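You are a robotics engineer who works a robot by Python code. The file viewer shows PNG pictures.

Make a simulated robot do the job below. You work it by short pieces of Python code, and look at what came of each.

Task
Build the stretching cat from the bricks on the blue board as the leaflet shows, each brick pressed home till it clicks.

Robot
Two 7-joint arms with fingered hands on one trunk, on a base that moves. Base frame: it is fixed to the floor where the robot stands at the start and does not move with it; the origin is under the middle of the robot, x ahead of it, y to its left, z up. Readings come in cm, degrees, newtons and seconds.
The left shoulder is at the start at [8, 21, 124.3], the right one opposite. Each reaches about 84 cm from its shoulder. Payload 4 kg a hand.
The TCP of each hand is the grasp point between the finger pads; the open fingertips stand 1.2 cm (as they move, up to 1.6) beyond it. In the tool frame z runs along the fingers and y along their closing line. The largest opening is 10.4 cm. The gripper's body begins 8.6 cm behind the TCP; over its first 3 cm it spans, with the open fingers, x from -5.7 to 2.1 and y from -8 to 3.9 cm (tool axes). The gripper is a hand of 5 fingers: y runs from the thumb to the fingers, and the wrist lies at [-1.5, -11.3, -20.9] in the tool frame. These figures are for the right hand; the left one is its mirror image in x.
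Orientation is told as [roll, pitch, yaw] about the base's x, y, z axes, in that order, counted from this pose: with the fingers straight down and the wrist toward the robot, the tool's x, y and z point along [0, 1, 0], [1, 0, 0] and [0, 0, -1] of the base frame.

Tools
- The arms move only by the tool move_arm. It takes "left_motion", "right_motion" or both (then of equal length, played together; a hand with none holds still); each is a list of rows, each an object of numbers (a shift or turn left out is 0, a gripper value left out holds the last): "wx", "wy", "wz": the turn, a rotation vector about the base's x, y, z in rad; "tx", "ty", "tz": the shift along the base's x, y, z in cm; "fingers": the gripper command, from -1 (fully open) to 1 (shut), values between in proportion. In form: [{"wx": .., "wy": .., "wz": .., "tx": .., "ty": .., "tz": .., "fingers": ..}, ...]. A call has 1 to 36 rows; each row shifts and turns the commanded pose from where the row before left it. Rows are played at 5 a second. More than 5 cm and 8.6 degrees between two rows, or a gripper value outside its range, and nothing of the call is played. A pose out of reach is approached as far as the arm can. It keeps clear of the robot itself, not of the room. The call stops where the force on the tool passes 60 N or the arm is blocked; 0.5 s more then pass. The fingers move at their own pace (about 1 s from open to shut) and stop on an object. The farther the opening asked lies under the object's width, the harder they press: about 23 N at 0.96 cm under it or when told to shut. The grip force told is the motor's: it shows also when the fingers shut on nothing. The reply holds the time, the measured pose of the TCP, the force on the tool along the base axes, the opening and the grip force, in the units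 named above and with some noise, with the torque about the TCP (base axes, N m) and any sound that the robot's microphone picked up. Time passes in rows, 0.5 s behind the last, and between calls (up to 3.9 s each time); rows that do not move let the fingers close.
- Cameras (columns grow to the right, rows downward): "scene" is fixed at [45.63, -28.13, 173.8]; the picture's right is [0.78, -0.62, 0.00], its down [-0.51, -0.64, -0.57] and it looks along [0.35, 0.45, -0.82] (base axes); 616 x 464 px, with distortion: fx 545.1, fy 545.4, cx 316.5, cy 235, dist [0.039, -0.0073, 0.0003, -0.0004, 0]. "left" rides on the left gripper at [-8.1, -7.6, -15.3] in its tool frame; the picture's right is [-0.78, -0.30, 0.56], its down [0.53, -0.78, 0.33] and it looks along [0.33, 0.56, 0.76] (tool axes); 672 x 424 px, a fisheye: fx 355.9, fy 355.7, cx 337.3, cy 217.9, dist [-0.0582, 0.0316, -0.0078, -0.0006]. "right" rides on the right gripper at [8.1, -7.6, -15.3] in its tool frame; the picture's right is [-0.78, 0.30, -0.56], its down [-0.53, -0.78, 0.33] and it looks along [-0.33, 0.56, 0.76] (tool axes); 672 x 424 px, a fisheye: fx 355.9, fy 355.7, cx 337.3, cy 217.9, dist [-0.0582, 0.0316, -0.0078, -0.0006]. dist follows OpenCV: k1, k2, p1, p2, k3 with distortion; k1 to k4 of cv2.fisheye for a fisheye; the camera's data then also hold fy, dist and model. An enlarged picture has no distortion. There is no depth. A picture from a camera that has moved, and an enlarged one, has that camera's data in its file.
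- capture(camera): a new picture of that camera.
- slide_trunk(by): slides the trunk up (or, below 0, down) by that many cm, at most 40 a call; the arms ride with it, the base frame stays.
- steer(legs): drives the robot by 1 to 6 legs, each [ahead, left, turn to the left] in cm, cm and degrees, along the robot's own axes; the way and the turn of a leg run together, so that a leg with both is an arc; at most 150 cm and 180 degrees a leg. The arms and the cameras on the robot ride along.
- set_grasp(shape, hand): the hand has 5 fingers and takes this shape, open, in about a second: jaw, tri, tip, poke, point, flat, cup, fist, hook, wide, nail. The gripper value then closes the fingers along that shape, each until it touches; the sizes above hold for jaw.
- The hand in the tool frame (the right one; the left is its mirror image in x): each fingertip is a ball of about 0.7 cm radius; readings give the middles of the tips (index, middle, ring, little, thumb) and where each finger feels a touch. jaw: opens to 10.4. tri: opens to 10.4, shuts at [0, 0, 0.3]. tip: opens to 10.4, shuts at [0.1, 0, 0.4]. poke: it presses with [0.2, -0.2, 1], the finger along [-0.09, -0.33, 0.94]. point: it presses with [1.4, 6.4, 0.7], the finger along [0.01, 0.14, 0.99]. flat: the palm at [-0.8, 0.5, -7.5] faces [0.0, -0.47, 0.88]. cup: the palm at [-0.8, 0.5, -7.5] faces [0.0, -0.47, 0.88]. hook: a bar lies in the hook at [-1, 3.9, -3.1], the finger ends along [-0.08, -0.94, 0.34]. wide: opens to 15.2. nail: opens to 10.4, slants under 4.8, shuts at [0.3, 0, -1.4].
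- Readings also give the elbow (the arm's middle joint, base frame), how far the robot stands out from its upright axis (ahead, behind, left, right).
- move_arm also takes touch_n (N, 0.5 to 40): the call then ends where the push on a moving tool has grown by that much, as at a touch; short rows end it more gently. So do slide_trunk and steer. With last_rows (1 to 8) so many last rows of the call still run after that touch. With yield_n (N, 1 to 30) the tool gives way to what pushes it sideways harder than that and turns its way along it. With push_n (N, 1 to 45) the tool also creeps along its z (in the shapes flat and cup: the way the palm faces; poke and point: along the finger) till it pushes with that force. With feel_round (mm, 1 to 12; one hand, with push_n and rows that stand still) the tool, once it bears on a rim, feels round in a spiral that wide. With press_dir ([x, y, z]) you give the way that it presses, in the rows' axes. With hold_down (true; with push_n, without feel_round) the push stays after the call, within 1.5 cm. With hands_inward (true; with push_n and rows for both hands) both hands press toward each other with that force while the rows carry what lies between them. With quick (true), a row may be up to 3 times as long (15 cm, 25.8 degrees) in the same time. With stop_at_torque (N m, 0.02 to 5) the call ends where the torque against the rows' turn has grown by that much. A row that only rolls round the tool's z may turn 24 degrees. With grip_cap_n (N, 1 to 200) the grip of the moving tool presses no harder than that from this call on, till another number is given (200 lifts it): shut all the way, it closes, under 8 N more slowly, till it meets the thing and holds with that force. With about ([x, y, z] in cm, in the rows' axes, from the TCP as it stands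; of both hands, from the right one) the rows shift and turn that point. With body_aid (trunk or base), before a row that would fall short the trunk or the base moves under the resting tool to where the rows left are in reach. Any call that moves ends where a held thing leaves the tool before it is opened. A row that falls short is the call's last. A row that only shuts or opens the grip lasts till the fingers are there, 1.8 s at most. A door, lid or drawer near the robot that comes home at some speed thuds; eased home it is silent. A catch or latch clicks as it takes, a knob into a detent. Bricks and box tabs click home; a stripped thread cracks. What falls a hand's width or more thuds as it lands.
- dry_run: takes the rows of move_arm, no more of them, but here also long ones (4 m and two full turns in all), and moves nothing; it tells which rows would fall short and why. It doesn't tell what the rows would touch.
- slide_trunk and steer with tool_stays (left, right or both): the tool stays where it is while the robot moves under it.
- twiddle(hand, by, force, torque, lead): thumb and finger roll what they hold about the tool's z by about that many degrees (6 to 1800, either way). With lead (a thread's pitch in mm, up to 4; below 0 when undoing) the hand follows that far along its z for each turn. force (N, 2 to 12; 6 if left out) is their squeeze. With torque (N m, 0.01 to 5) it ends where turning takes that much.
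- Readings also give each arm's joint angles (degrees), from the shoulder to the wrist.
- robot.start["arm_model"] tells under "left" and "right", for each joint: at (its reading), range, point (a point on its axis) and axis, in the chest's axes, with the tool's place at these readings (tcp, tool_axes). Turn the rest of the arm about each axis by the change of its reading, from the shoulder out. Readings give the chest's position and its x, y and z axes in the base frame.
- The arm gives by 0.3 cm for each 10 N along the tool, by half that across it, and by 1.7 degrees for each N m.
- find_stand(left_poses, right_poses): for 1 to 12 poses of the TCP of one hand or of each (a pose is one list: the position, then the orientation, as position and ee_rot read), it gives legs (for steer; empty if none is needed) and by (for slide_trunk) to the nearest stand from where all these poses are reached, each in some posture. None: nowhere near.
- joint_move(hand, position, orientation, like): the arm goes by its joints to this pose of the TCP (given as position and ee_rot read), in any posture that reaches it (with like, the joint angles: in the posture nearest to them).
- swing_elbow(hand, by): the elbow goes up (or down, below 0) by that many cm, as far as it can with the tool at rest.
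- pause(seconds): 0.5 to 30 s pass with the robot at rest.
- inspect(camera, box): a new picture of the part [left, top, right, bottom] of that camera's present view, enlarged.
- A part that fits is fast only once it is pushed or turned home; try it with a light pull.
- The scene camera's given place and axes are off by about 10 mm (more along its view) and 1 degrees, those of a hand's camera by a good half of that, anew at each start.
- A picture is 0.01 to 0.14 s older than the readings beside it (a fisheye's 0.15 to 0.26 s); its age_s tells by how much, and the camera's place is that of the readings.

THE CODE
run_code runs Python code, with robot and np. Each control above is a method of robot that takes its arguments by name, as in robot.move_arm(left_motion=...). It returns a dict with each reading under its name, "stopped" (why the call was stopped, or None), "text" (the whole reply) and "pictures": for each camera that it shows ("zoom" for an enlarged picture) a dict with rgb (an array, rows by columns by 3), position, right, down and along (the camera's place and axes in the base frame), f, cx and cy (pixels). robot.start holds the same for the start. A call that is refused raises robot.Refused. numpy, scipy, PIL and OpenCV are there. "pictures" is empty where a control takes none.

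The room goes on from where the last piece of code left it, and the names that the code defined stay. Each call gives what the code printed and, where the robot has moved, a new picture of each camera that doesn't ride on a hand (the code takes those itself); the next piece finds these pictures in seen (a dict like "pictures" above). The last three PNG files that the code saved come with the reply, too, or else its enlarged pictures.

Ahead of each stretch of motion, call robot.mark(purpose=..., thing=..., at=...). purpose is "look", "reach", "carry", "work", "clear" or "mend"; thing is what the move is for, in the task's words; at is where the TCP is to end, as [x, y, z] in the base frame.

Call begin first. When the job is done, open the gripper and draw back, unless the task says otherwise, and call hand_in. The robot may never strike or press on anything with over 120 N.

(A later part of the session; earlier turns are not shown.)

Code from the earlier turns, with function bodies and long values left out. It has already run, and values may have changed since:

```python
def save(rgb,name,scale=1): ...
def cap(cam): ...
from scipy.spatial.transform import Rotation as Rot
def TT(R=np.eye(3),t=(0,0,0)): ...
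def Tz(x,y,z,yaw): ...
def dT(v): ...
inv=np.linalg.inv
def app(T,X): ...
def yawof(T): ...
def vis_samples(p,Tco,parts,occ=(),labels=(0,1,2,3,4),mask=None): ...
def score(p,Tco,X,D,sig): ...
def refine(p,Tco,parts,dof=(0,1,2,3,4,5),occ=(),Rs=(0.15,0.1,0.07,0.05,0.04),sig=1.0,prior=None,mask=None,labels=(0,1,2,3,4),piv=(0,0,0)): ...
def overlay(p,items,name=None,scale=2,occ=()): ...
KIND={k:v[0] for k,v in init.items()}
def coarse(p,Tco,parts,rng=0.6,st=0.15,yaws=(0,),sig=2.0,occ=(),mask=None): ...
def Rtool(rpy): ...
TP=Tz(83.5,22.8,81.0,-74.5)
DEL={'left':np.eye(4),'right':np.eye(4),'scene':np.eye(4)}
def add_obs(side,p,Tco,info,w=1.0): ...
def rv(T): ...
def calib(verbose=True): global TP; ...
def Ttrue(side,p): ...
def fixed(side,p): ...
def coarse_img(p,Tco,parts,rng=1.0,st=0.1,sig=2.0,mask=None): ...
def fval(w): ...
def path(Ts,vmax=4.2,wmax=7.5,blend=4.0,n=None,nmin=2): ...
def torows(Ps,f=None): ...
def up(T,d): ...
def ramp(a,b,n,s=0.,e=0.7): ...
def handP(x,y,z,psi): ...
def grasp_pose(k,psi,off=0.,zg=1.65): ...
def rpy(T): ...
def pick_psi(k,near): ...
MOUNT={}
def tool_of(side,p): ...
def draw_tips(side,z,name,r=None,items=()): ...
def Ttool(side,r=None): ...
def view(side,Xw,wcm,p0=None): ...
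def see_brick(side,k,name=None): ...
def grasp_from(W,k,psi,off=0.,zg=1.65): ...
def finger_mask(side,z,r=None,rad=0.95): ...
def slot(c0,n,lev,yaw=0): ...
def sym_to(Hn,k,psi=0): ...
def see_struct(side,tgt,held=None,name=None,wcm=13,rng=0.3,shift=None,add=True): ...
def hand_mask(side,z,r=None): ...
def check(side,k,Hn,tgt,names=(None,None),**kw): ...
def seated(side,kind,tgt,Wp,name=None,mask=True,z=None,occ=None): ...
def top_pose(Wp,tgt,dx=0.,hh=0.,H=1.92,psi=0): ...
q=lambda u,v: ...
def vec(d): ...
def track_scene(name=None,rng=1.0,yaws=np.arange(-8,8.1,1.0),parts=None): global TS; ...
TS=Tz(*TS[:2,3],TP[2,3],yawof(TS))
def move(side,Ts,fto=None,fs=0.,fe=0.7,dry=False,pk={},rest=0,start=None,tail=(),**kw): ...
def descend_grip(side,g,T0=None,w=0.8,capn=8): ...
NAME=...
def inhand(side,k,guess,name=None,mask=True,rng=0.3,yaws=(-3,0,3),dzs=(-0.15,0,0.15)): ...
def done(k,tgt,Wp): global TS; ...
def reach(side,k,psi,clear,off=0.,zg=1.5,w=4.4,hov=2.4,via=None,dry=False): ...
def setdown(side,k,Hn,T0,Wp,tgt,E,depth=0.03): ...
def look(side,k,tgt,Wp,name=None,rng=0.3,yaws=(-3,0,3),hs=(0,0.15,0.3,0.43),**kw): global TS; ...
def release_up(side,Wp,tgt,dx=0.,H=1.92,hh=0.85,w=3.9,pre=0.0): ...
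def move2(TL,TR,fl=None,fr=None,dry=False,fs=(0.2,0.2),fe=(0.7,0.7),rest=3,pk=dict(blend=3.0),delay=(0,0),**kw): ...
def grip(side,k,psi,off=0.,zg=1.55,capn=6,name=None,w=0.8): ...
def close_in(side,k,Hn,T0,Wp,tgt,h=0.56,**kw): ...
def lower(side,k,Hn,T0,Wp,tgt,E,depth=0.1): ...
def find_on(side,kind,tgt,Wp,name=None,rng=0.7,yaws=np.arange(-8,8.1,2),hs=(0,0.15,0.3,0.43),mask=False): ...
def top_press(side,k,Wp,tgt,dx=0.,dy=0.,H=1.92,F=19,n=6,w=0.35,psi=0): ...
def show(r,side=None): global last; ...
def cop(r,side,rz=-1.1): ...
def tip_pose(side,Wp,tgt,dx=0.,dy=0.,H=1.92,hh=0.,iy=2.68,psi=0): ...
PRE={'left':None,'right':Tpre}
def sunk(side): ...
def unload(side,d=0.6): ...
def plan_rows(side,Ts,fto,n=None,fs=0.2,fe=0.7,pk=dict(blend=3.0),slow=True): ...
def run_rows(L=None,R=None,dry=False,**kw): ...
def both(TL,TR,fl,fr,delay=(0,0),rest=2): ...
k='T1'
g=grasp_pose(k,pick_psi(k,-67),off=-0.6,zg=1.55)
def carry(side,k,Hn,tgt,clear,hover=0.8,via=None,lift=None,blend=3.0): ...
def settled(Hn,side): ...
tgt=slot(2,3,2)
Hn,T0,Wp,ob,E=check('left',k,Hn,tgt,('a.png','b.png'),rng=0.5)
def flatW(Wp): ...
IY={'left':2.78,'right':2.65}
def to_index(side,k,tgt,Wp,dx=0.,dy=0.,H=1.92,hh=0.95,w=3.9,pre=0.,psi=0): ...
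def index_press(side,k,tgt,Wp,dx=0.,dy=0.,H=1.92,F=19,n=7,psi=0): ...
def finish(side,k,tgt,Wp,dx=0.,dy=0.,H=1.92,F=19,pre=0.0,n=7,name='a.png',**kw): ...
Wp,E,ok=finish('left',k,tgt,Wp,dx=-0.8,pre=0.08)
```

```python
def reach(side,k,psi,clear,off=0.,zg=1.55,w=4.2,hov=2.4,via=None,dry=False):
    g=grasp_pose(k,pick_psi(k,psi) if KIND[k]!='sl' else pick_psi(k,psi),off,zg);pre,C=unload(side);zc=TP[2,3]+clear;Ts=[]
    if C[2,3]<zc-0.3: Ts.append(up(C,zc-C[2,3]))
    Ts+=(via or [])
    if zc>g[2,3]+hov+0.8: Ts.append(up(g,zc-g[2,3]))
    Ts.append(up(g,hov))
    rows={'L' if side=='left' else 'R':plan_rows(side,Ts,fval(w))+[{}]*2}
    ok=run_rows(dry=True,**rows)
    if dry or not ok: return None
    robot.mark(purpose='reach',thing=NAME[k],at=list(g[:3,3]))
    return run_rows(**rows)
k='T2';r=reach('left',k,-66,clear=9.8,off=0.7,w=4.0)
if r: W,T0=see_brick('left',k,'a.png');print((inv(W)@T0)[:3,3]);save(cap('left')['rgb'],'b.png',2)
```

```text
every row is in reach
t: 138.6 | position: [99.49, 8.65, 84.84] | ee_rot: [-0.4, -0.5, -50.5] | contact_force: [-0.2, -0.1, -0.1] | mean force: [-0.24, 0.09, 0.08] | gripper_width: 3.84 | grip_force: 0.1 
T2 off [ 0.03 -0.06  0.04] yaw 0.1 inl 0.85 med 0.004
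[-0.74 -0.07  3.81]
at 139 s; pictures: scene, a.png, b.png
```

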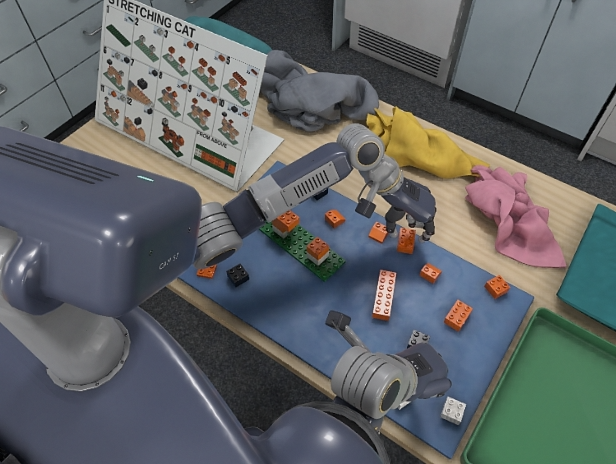

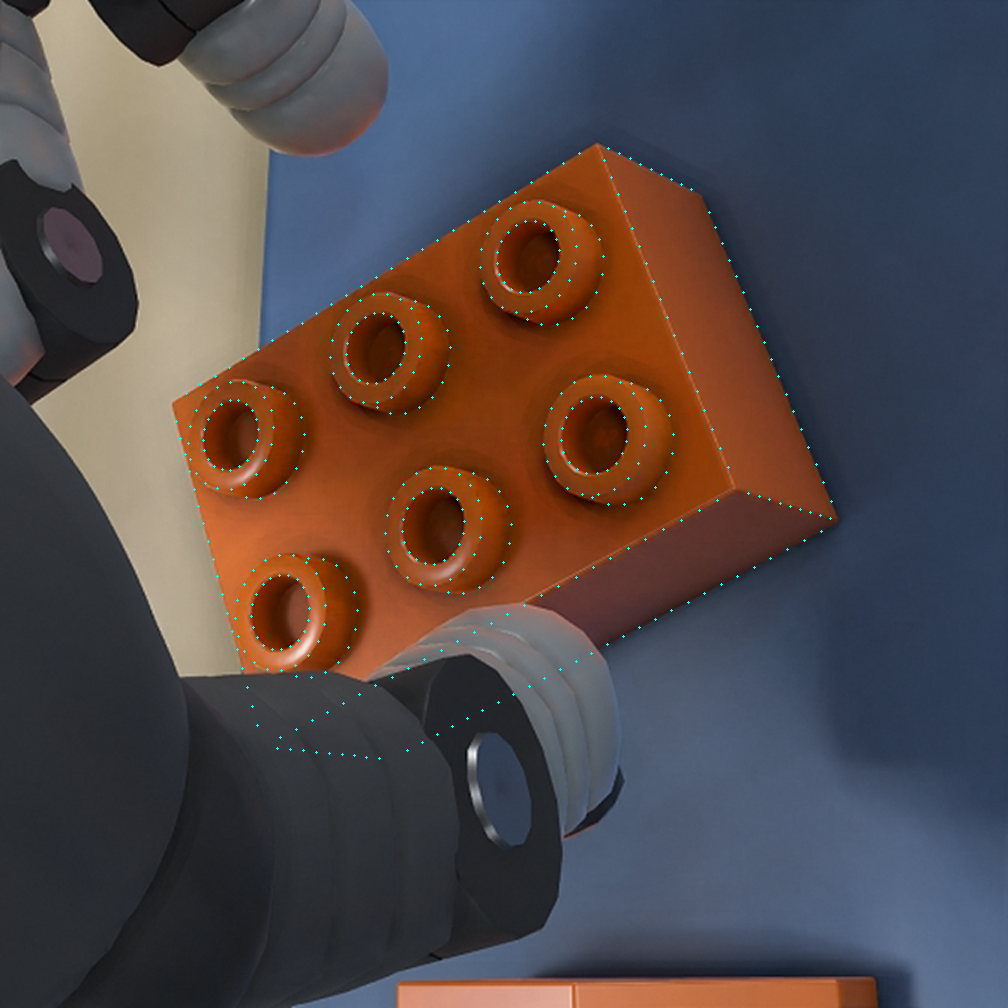

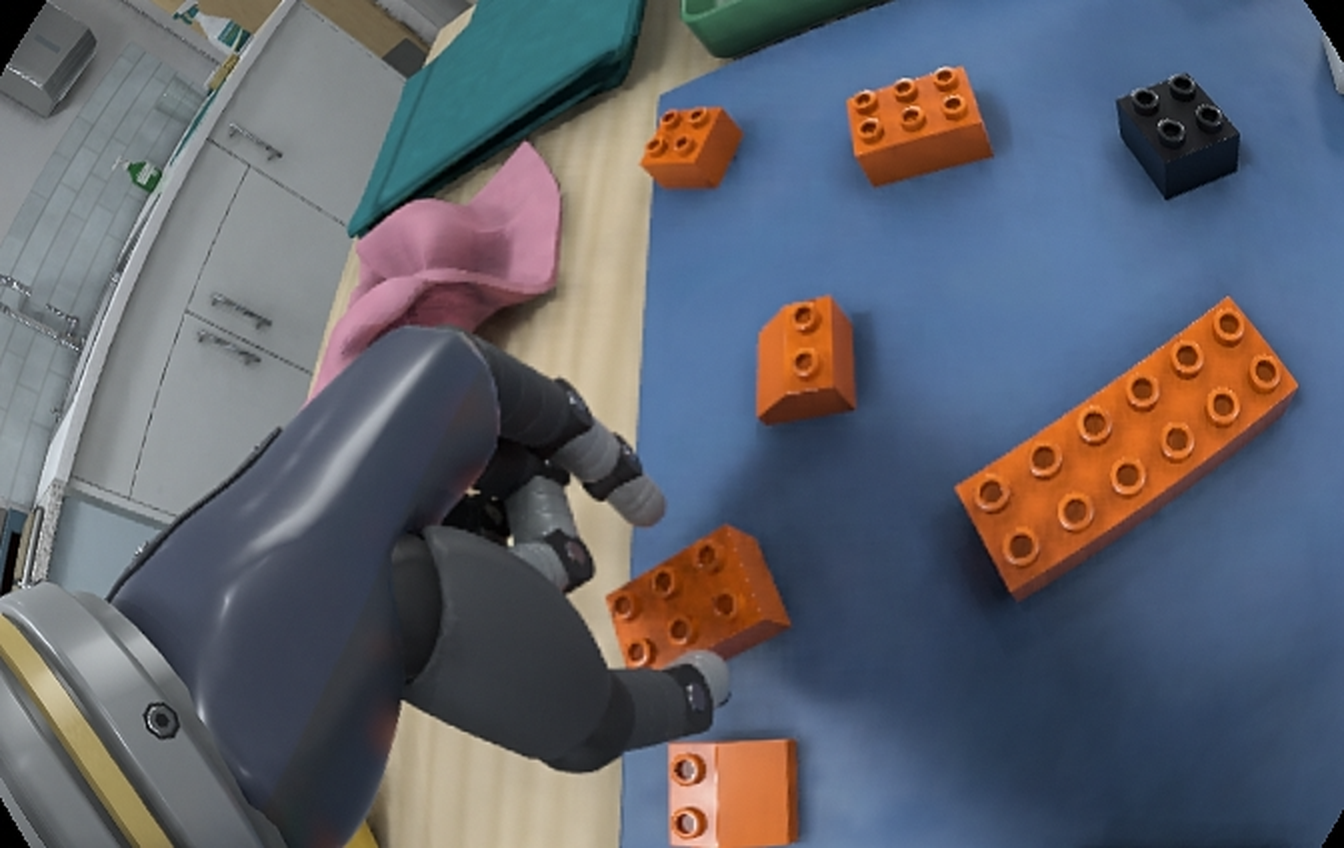

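```python
R_ID=Rtool([0,0,90]).T
def settled(Hn,side):
    H=Hn.copy();H[0,3]+=0.08 if side=='left' else 0.0
    v=rv(inv(TT(R_ID))@Hn)
    if abs(v[2])<20:
        c=app(H,[0,0,1.2]);v[0]=-0.5;H[:3,:3]=R_ID@Rot.from_rotvec(np.radians(v)).as_matrix();H[:3,3]=c-H[:3,:3]@[0,0,1.2]
    return H
Hn=grip('left',k,-66,off=0.7);tgt=slot(7,3,2)
assert abs(Hn[2,3]-1.55)<0.35 and abs(Hn[0,3]-0.7)<0.5
r=carry('left',k,settled(Hn,'left'),tgt,clear=6.5)
Hn,T0,Wp,ob,E=check('left',k,Hn,tgt,('a.png','b.png'),rng=0.5,shift=1)
```

```text
T2 off [ 0.03 -0.06  0.03] yaw 0.1 inl 0.85 med 0.004
t: 140.8 | position: [99.62, 8.63, 82.36] | ee_rot: [0.1, -0.3, -50.5] | contact_force: [0.4, 0.0, -0.1] | mean force: [0.04, -0.04, 0.13] | gripper_width: 2.52 | grip_force: 5.5 | touch: [[-0.01, 1.54, 0.38], -, -, -, [0.02, -1.71, 0.29]] 
T2 in hand [ 0.7  -0.19  1.43] rot [  -0.28    1.84 -179.03] change [ 0.09  0.11 -0.03] [-1.27 -0.31  0.77] inl 0.81 med 0.003
every row is in reach
t: 144.1 | position: [83.51, 17.75, 87.72] | ee_rot: [-0.1, -0.4, 7.8] | contact_force: [-0.9, 0.6, 0.0] | mean force: [0.11, -0.02, -0.1] | gripper_width: 2.52 | grip_force: 5.9 | touch: [[-0.01, 1.49, 0.34], -, -, -, [-0.04, -1.75, 0.29]] 
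T2 in hand [ 0.72 -0.16  1.45] rot [ 0.69 -0.16  0.35] change [-0.02  0.03 -0.02] [-0.49 -0.35 -0.61] inl 0.78 med 0.004
structure off [-0.07  0.03  0.02] [-0.03 -0.08 -0.12] inl 0.83 med 0.011 n 1159
>> brick vs slot [-0.02 -0.15  0.91] [ 0.97 -0.13 -0.44]
at 144 s; pictures: scene, a.png, b.png
```

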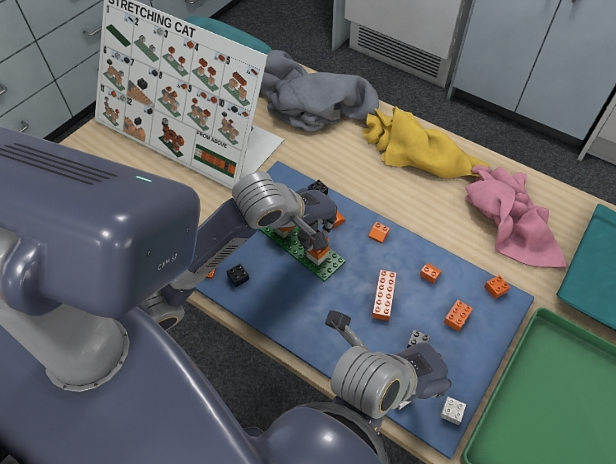

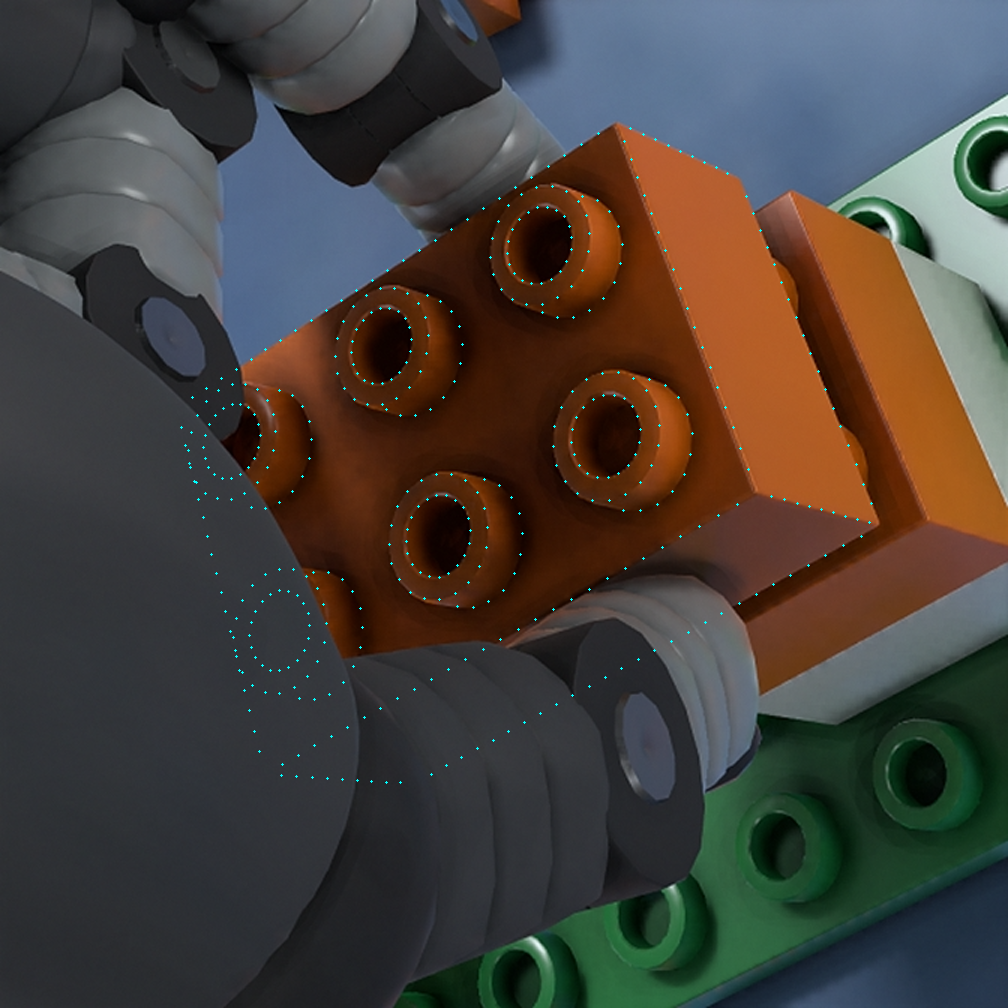

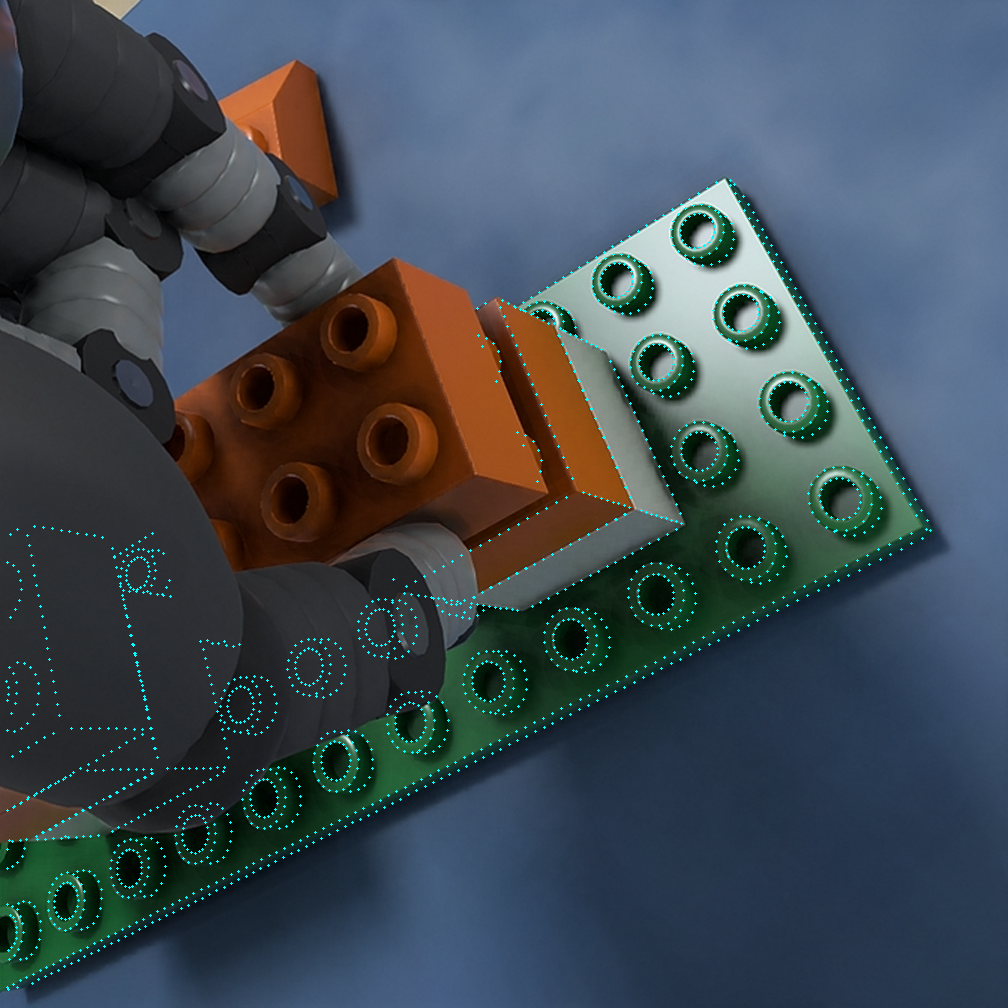

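```python
def lower(side,k,Hn,T0,Wp,tgt,E,depth=0.1,gain=1.0):
    seat=Wp@tgt@inv(Hn);robot.mark(purpose='work',thing=NAME[k],at=list(seat[:3,3]))
    h=min(E[2,3]-0.02,0.58);B=T0@Hn
    c=Wp[:3,:3]@np.array([-E[0,3]*gain,-E[1,3]*gain,0]);c[2]=h-E[2,3]
    yw=-yawof(inv(Wp@tgt)@B);A=TT(t=B[:3,3]+c)@Tz(0,0,0,yw)@TT(t=-B[:3,3])@T0
    rows=torows([T0,A])+([{}] if np.hypot(*c[:2])>0.08 else [])+[{'tz':-(h-depth)/2},{'tz':-(h-depth)/2},{}]
    return show(robot.move_arm(**{side+'_motion':rows}),side)
r=lower('left',k,Hn,T0,Wp,tgt,E)
Wp,E=look('left',k,tgt,Wp,None,shift=1)
def engaged(E): return abs(E[0,3])<0.06 and abs(E[1,3])<0.06 and E[2,3]<0.37 and abs(rv(E)[2])<1.5
if engaged(E): Wp,E,ok=finish('left',k,tgt,Wp,dx=0.8,pre=0.08,shift=1)
```

```text
t: 145.2 | position: [83.73, 17.74, 87.17] | ee_rot: [-0.2, -0.3, 8.2] | contact_force: [-2.3, 0.6, 3.4] | gripper_width: 2.57 | grip_force: 6.1 | touch: [[-0.06, 1.43, 0.42], -, -, -, [0.11, -1.68, 0.33]] 
structure off [-0.03  0.01 -0.04] [ 0.05 -0.12 -0.22] inl 0.87 med 0.010 n 1155
>> brick on slot [ 0.01 -0.    0.36] [ 0.48  0.67 -0.23] inl 0.91 med 0.004 [3.59 3.59 3.59 3.59]
   brick in tool [ 0.77 -0.19  1.4 ]
t: 148.0 | position: [80.96, 17.17, 89.83] | ee_rot: [-0.2, -0.3, 8.2] | contact_force: [0.3, 1.6, -0.2] | gripper_width: 3.73 | grip_force: 0.1 
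structure off [ 0.03 -0.06  0.01] [-0.12 -0.07 -0.25] inl 0.88 med 0.008 n 1247
>> brick on slot [-0.01  0.02  0.3 ] [ 0.55  0.57 -0.36] inl 0.95 med 0.004 [3.94 3.94 3.94 3.94]
   brick in tool [0.84 2.47 4.14]
index off [0.02 0.31 0.97]
t: 148.5 | position: [80.62, 17.09, 89.81] | ee_rot: [0.0, -0.2, 8.3] | contact_force: [-0.5, 0.0, 0.0] | gripper_width: 3.73 | grip_force: 0.0 
t: 150.2 | position: [80.73, 17.03, 88.46] | ee_rot: [-0.3, -2.0, 8.6] | contact_force: [-0.9, 1.0, 15.7] | mean force: [-0.16, 0.23, 8.92] | gripper_width: 3.93 | grip_force: 0.0 | touch: [[-0.32, 2.67, 1.19], -, -, -, -] | heard: click 
cop (array([0.18, 2.42]), array([-1.12, -0.74, 15.7 ]))
structure off [-0.09  0.02 -0.02] [-0.1   0.01 -0.1 ] inl 0.86 med 0.009 n 1169
>> brick on slot [-0.01  0.01 -0.02] [ 0.42  0.21 -0.29] inl 0.84 med 0.005 [3.27 3.27 3.27 3.27]
   brick in tool [0.85 2.71 3.04]
OK
at 150 s; pictures: scene, a.png
```

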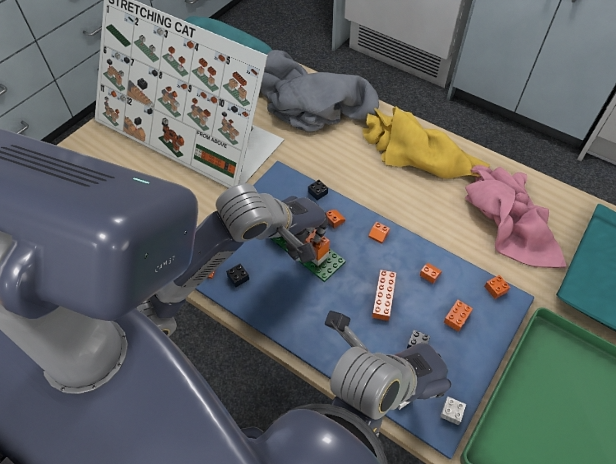

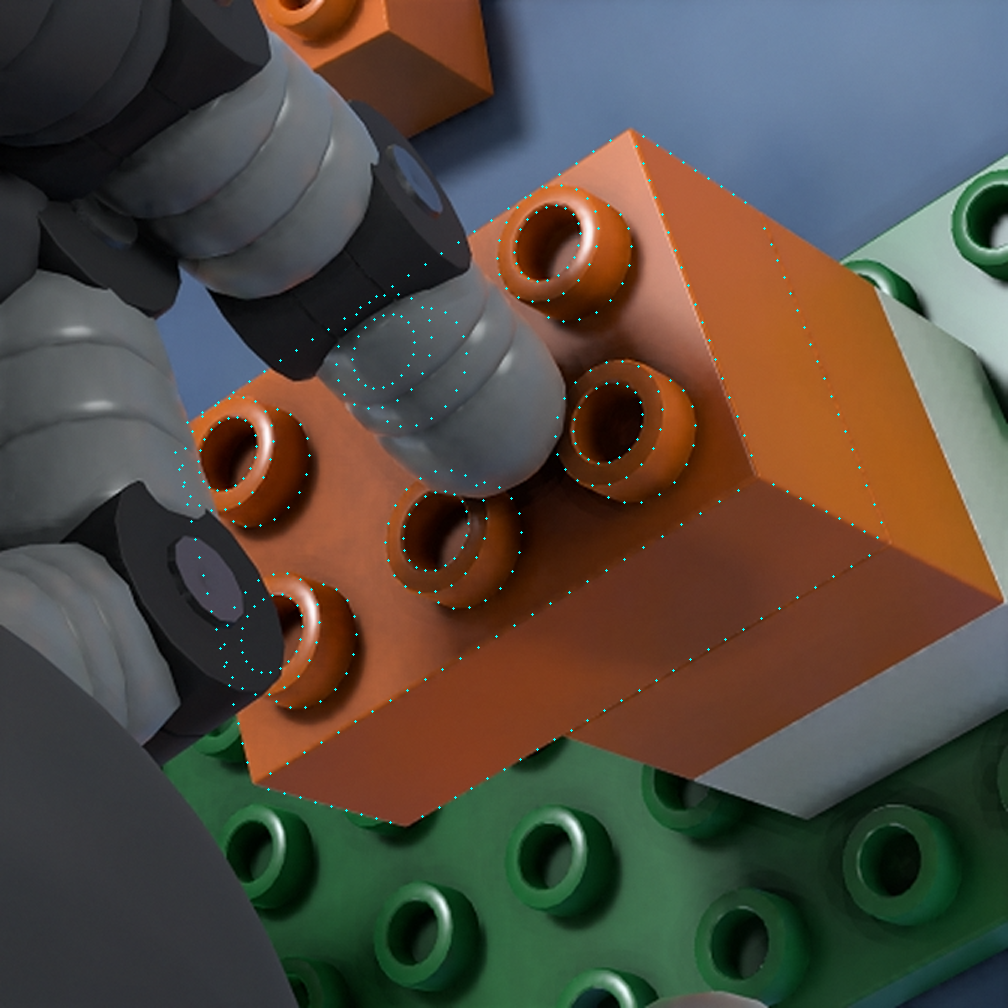

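```python
k='LG';r=reach('left',k,-66,clear=9.3,off=0.0,w=4.2)
assert r and not r['stopped']
Hn=grip('left',k,-66,off=0.0,capn=7,name='a.png');tgt=slot(3,6,3)
```

```text
every row is in reach
t: 153.7 | position: [88.01, 2.71, 84.95] | ee_rot: [-0.1, -0.3, -50.7] | contact_force: [-0.2, 0.2, 0.2] | mean force: [-0.03, -0.03, 0.06] | gripper_width: 3.97 | grip_force: 0.1 
LG off [-0.08 -0.13  0.06] yaw -0.0 inl 0.75 med 0.005
t: 155.9 | position: [87.98, 2.95, 82.34] | ee_rot: [-0.1, -0.3, -50.7] | contact_force: [0.1, 0.0, 0.7] | mean force: [-0.02, 0.05, 0.22] | gripper_width: 2.47 | grip_force: 7.1 | touch: [[0.0, 1.49, 0.41], -, -, -, [-0.05, -1.7, 0.36]] 
LG in hand [-0.09 -0.15  1.37] rot [ -0.02  -2.37 179.16] change [-0.04  0.39 -0.02] [-1.58  0.01 -0.71] inl 0.77 med 0.006
at 156 s; pictures: scene, a.png
```

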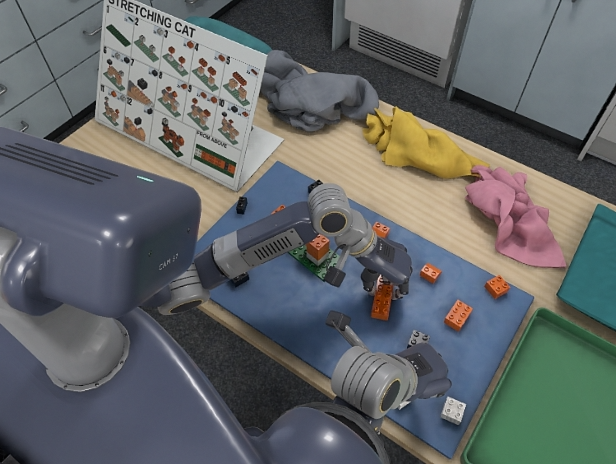

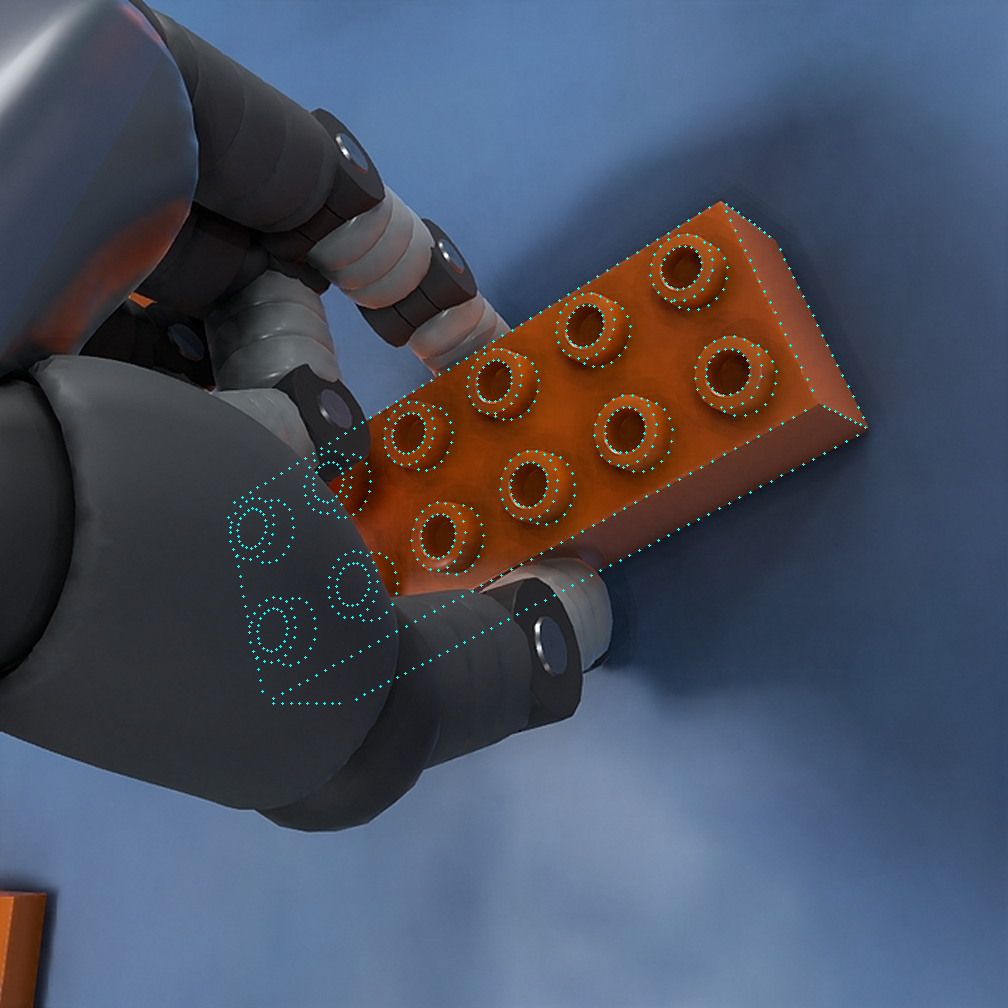

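```python
r=carry('left',k,settled(Hn,'left'),tgt,clear=8.6,hover=0.85)
def inhand(side,k,guess,name=None,mask=True,rng=0.3,yaws=(-3,0,3),dzs=(-0.15,0,0.15)):
    p0=cap(side);z=view(side,app(tool_of(side,p0)@guess,[0,0,1]),7.5 if KIND[k]!='26' else 12,p0);parts=[(KIND[k],np.eye(4))]
    m=hand_mask(side,z) if mask else None;M=MOUNT[side]@DEL[side];T=inv(M)@guess;out=[]
    if KIND[k]=='26': yaws=(-2,-1,0,1,2)
    for dz in dzs:
        a=coarse(z,T@TT(t=(0,0,dz)),parts,rng=rng,st=0.05,sig=2.5,yaws=yaws,mask=m)
        T1,info=refine(z,a[0],parts,Rs=(0.15,0.12,0.1,0.08,0.06,0.04,0.03),prior=[.3,.3,.3,5,5,5],mask=m,piv=(0,0,1.5),sig=1.0 if side=='left' else 1.3)
        X,D,L,_=vis_samples(z,T1,parts,mask=m);out.append((score(z,T1,X,D,1.2),T1,info))
    s,T,info=max(out,key=lambda o:o[0]);Hn=M@T
    E=inv(guess)@Hn;print(k,'in hand',Hn[:3,3],'rot',rv(inv(TT(Rtool([0,0,90]).T))@Hn),'change',E[:3,3],rv(E),'inl %.2f med %.3f'%(info['inl'],info['med']))
    if name: overlay(z,[(T,parts)],name,1.5)
    return Hn,tool_of(side,z),info
Hn,T0,Wp,ob,E=check('left',k,Hn,tgt,('a.png','b.png'),rng=0.5,shift=2.5,wcm=16)
```

```text
every row is in reach
t: 159.5 | position: [83.04, 22.44, 89.55] | ee_rot: [0.1, -0.4, 9.2] | contact_force: [-0.8, -0.1, -0.4] | mean force: [0.05, -0.01, -0.23] | gripper_width: 2.48 | grip_force: 6.8 | touch: [[0.01, 1.49, 0.39], -, -, -, [0.01, -1.7, 0.18]] 
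LG in hand [-0.09 -0.13  1.37] rot [ 0.33 -0.16 -0.57] change [-0.    0.02 -0.  ] [-1.18 -0.16  0.25] inl 0.87 med 0.006
structure off [0.07 0.07 0.07] [-0.02  0.02 -0.12] inl 0.84 med 0.012 n 1831
>> brick vs slot [0.05 0.13 0.8 ] [ 0.62 -0.04  0.09]
at 159 s; pictures: scene, a.png, b.png
```

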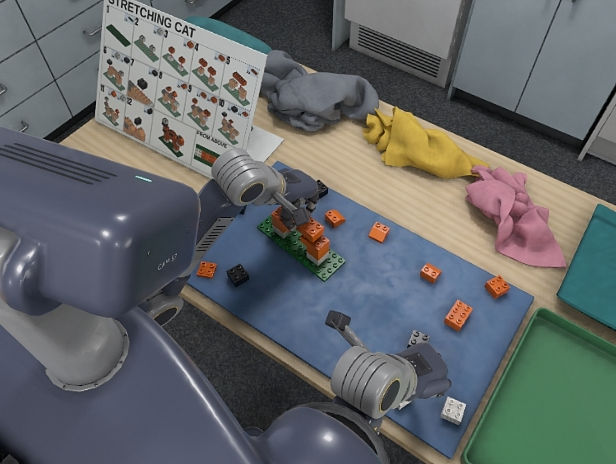

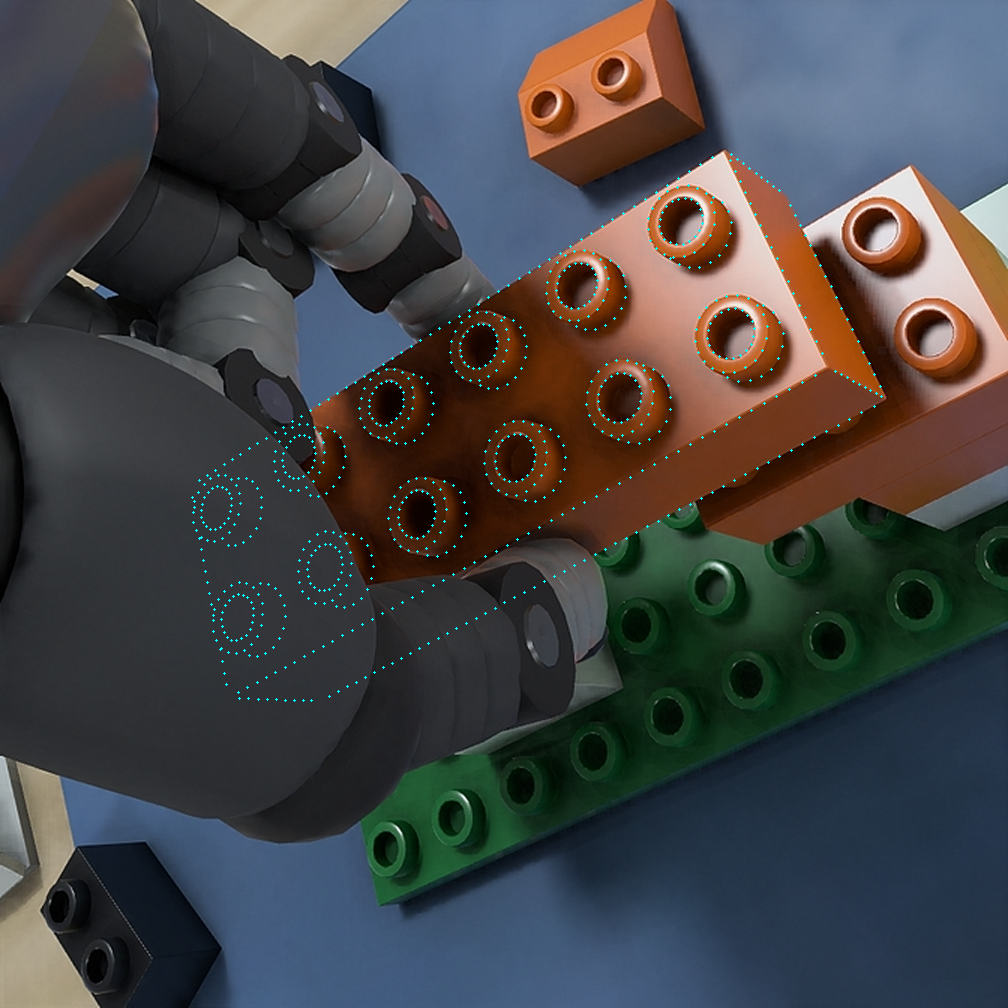

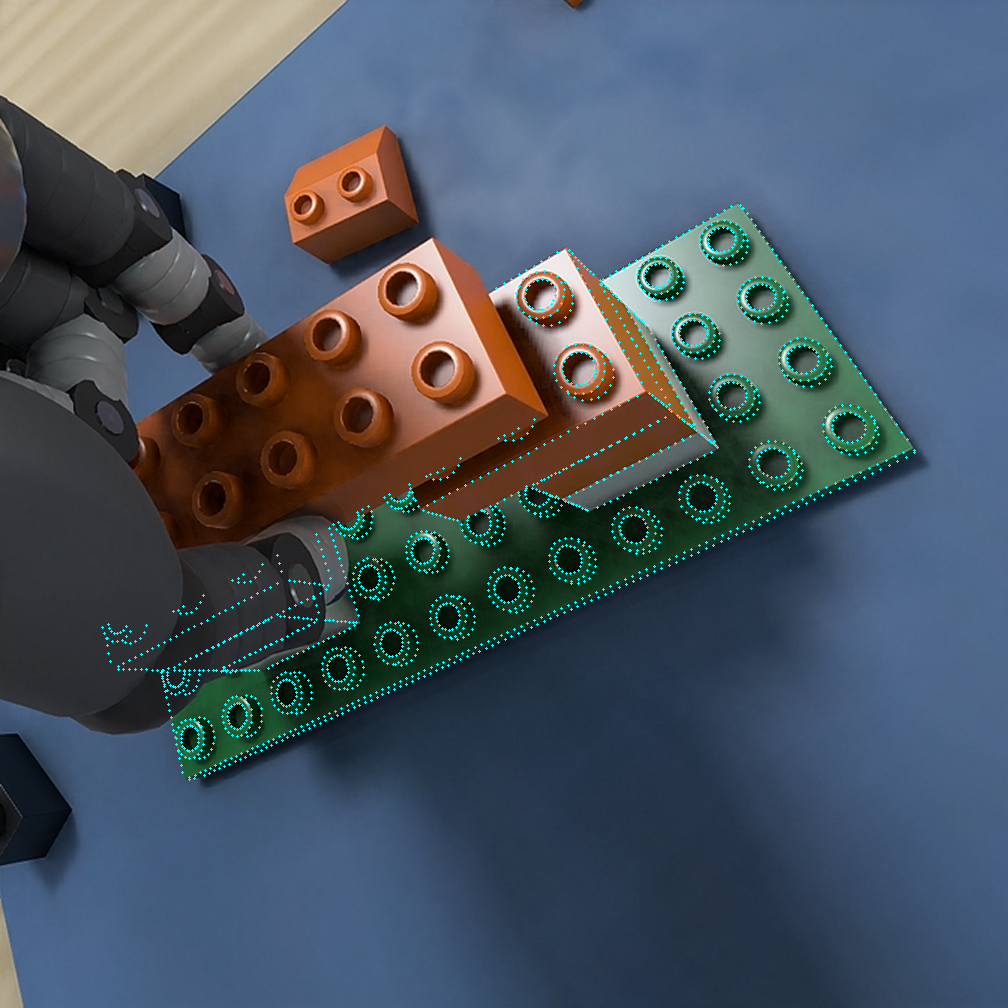

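```python
r=lower('left',k,Hn,T0,Wp,tgt,E)
Wp,E=look('left',k,tgt,Wp,'a.png',shift=2.5,wcm=16,yaws=(-1,0,1))
```

```text
t: 160.5 | position: [82.92, 22.33, 89.11] | ee_rot: [0.1, -0.6, 9.3] | contact_force: [0.3, -0.9, 3.2] | gripper_width: 2.47 | grip_force: 7.1 | touch: [[-0.08, 1.54, 0.38], -, -, -, [0.01, -1.66, 0.29]] 
structure off [-0.09 -0.07  0.01] [ 0.14  0.03 -0.02] inl 0.83 med 0.012 n 1740
>> brick on slot [-0.   -0.01  0.37] [ 0.45 -0.05  0.14] inl 0.86 med 0.007 [4.07 4.07 4.06 4.07]
   brick in tool [-0.09 -0.14  1.35]
at 161 s; pictures: scene, a.png
```

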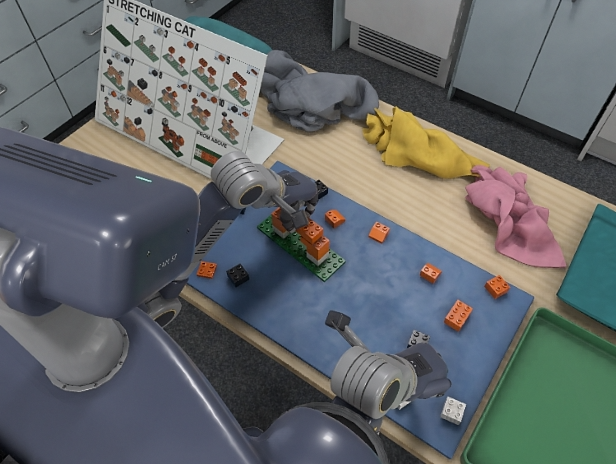

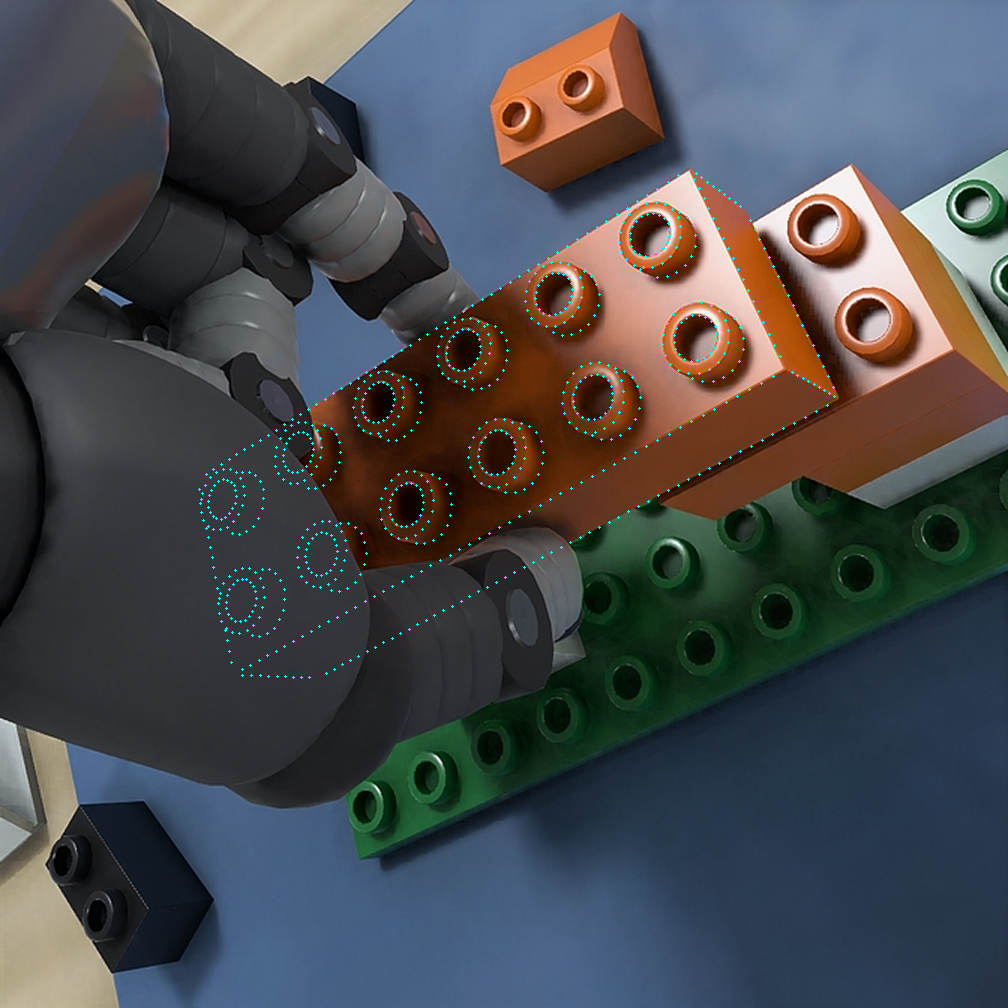

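```python
Wp,E,ok=finish('left',k,tgt,Wp,dx=0.0,pre=0.15,F=32,n=8,shift=2.5,wcm=16)
```

```text
t: 163.5 | position: [79.96, 21.84, 91.81] | ee_rot: [0.1, 0.2, 8.7] | contact_force: [-0.4, 1.0, -0.2] | gripper_width: 3.7 | grip_force: 0.0 
structure off [ 0.07 -0.07  0.12] [-0.14  0.04 -0.09] inl 0.84 med 0.010 n 1863
>> brick on slot [-0.01  0.01  0.33] [0.58 0.   0.04] inl 0.83 med 0.006 [4.34 4.34 4.34 4.34]
   brick in tool [0.   2.87 4.07]
index off [-0.   -0.06  0.92]
t: 165.5 | position: [80.19, 21.69, 90.32] | ee_rot: [0.0, -2.8, 8.5] | contact_force: [-1.0, 0.3, 30.6] | mean force: [0.19, -0.07, 19.3] | gripper_width: 3.91 | grip_force: 0.1 | touch: [[-0.3, 2.66, 1.2], -, -, -, -] | heard: click 
cop (array([0.23, 2.78]), array([-0.45, -0.94, 30.6 ]))
structure off [ 0.13 -0.01  0.07] [ 0.24  0.   -0.08] inl 0.84 med 0.010 n 1813
>> brick on slot [-0.01  0.01 -0.02] [0.24 0.08 0.08] inl 0.81 med 0.007 [4.12 4.12 4.12 4.12]
   brick in tool [0.06 2.52 2.99]
OK
at 165 s; pictures: scene, a.png
```

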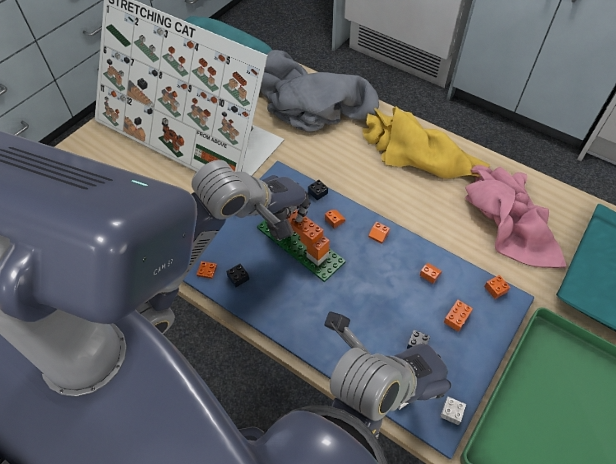

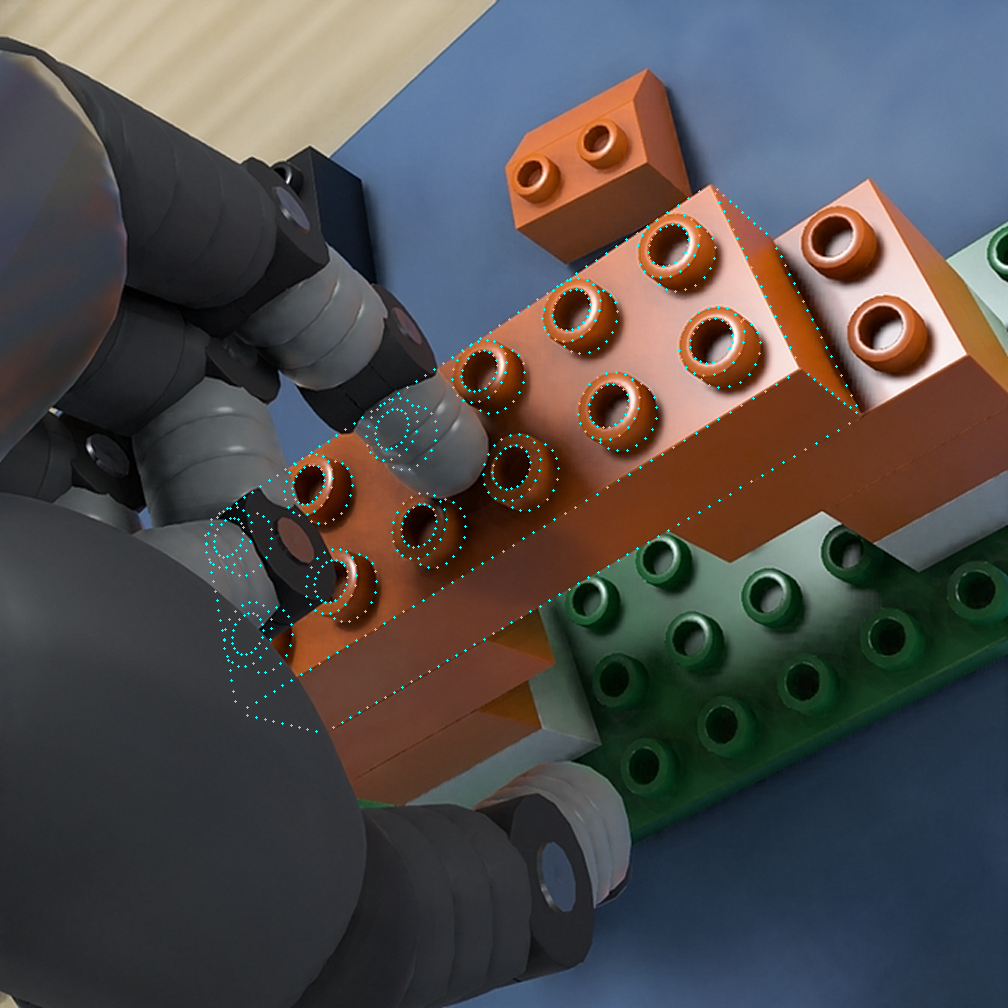

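```python
k='K2';r=reach('left',k,-18,clear=11.3,off=0.75,w=4.2)
assert r and not r['stopped']
Hn=grip('left',k,-18,off=0.75,capn=8,zg=1.65,name='a.png');tgt=slot(1,2,3)
```

```text
every row is in reach
t: 167.7 | position: [68.38, 22.98, 84.82] | ee_rot: [-0.1, 0.0, -3.4] | contact_force: [-0.1, -0.2, 0.0] | mean force: [0.2, 0.05, 0.09] | gripper_width: 4.18 | grip_force: 0.0 
K2 off [-0.08  0.05  0.05] yaw -0.0 inl 0.87 med 0.005
t: 170.1 | position: [68.74, 22.9, 82.5] | ee_rot: [-0.2, 0.0, -3.3] | contact_force: [-0.4, 0.1, -0.3] | mean force: [-0.08, 0.0, 0.12] | gripper_width: 2.95 | grip_force: 7.9 | touch: [[-0.13, 1.62, 0.45], -, -, -, [-0.03, -1.6, 0.35]] 
K2 in hand [ 0.69 -0.07  1.47] rot [-0.55 -0.81 90.78] change [ 0.15 -0.04  0.06] [-0.94 -0.18  0.64] inl 0.83 med 0.005
at 170 s; pictures: scene, a.png
```

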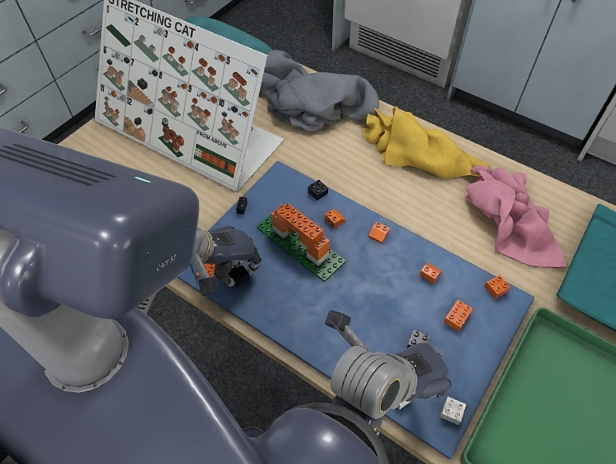

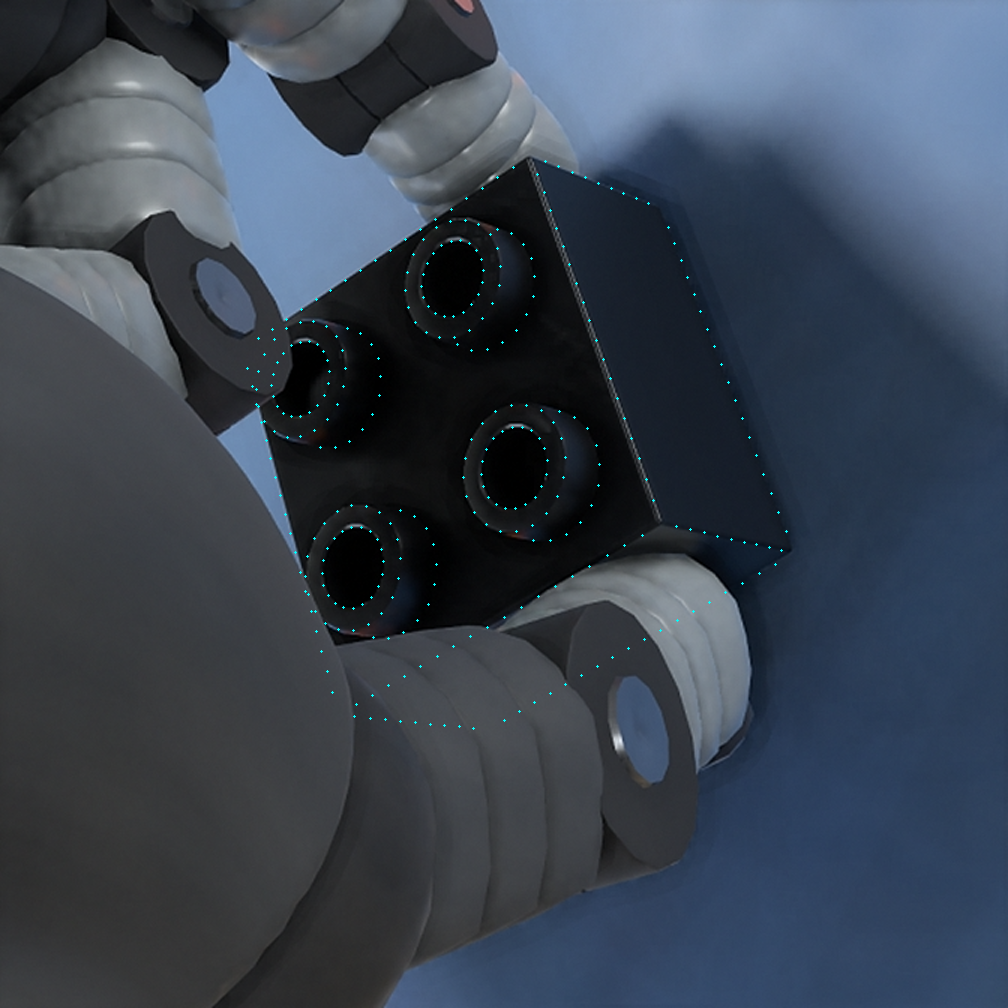

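```python
r=carry('left',k,settled(Hn,'left'),TT(t=(-0.35,0,0))@tgt,clear=9.8,hover=0.85,blend=2.5)
Hn,T0,Wp,ob,E=check('left',k,Hn,tgt,('a.png','b.png'),rng=0.5)
```

```text
every row is in reach
t: 172.6 | position: [82.02, 27.85, 89.55] | ee_rot: [0.9, -0.5, 8.0] | contact_force: [-0.1, 0.7, -0.6] | mean force: [-0.02, 0.05, 0.07] | gripper_width: 2.92 | grip_force: 8.1 | touch: [[-0.02, 1.57, 0.33], -, -, -, [-0.05, -1.49, 0.35]] 
K2 in hand [ 0.7  -0.03  1.52] rot [ 0.5  -1.18  0.48] change [-0.02  0.04 -0.05] [ 0.33 -0.31 -0.3 ] inl 0.82 med 0.004
structure off [-0.01 -0.03 -0.04] [-0.07  0.09 -0.02] inl 0.87 med 0.009 n 1694
>> brick vs slot [-0.05 -0.03  0.79] [ 0.94 -0.28 -0.  ]
at 173 s; pictures: scene, a.png, b.png
```

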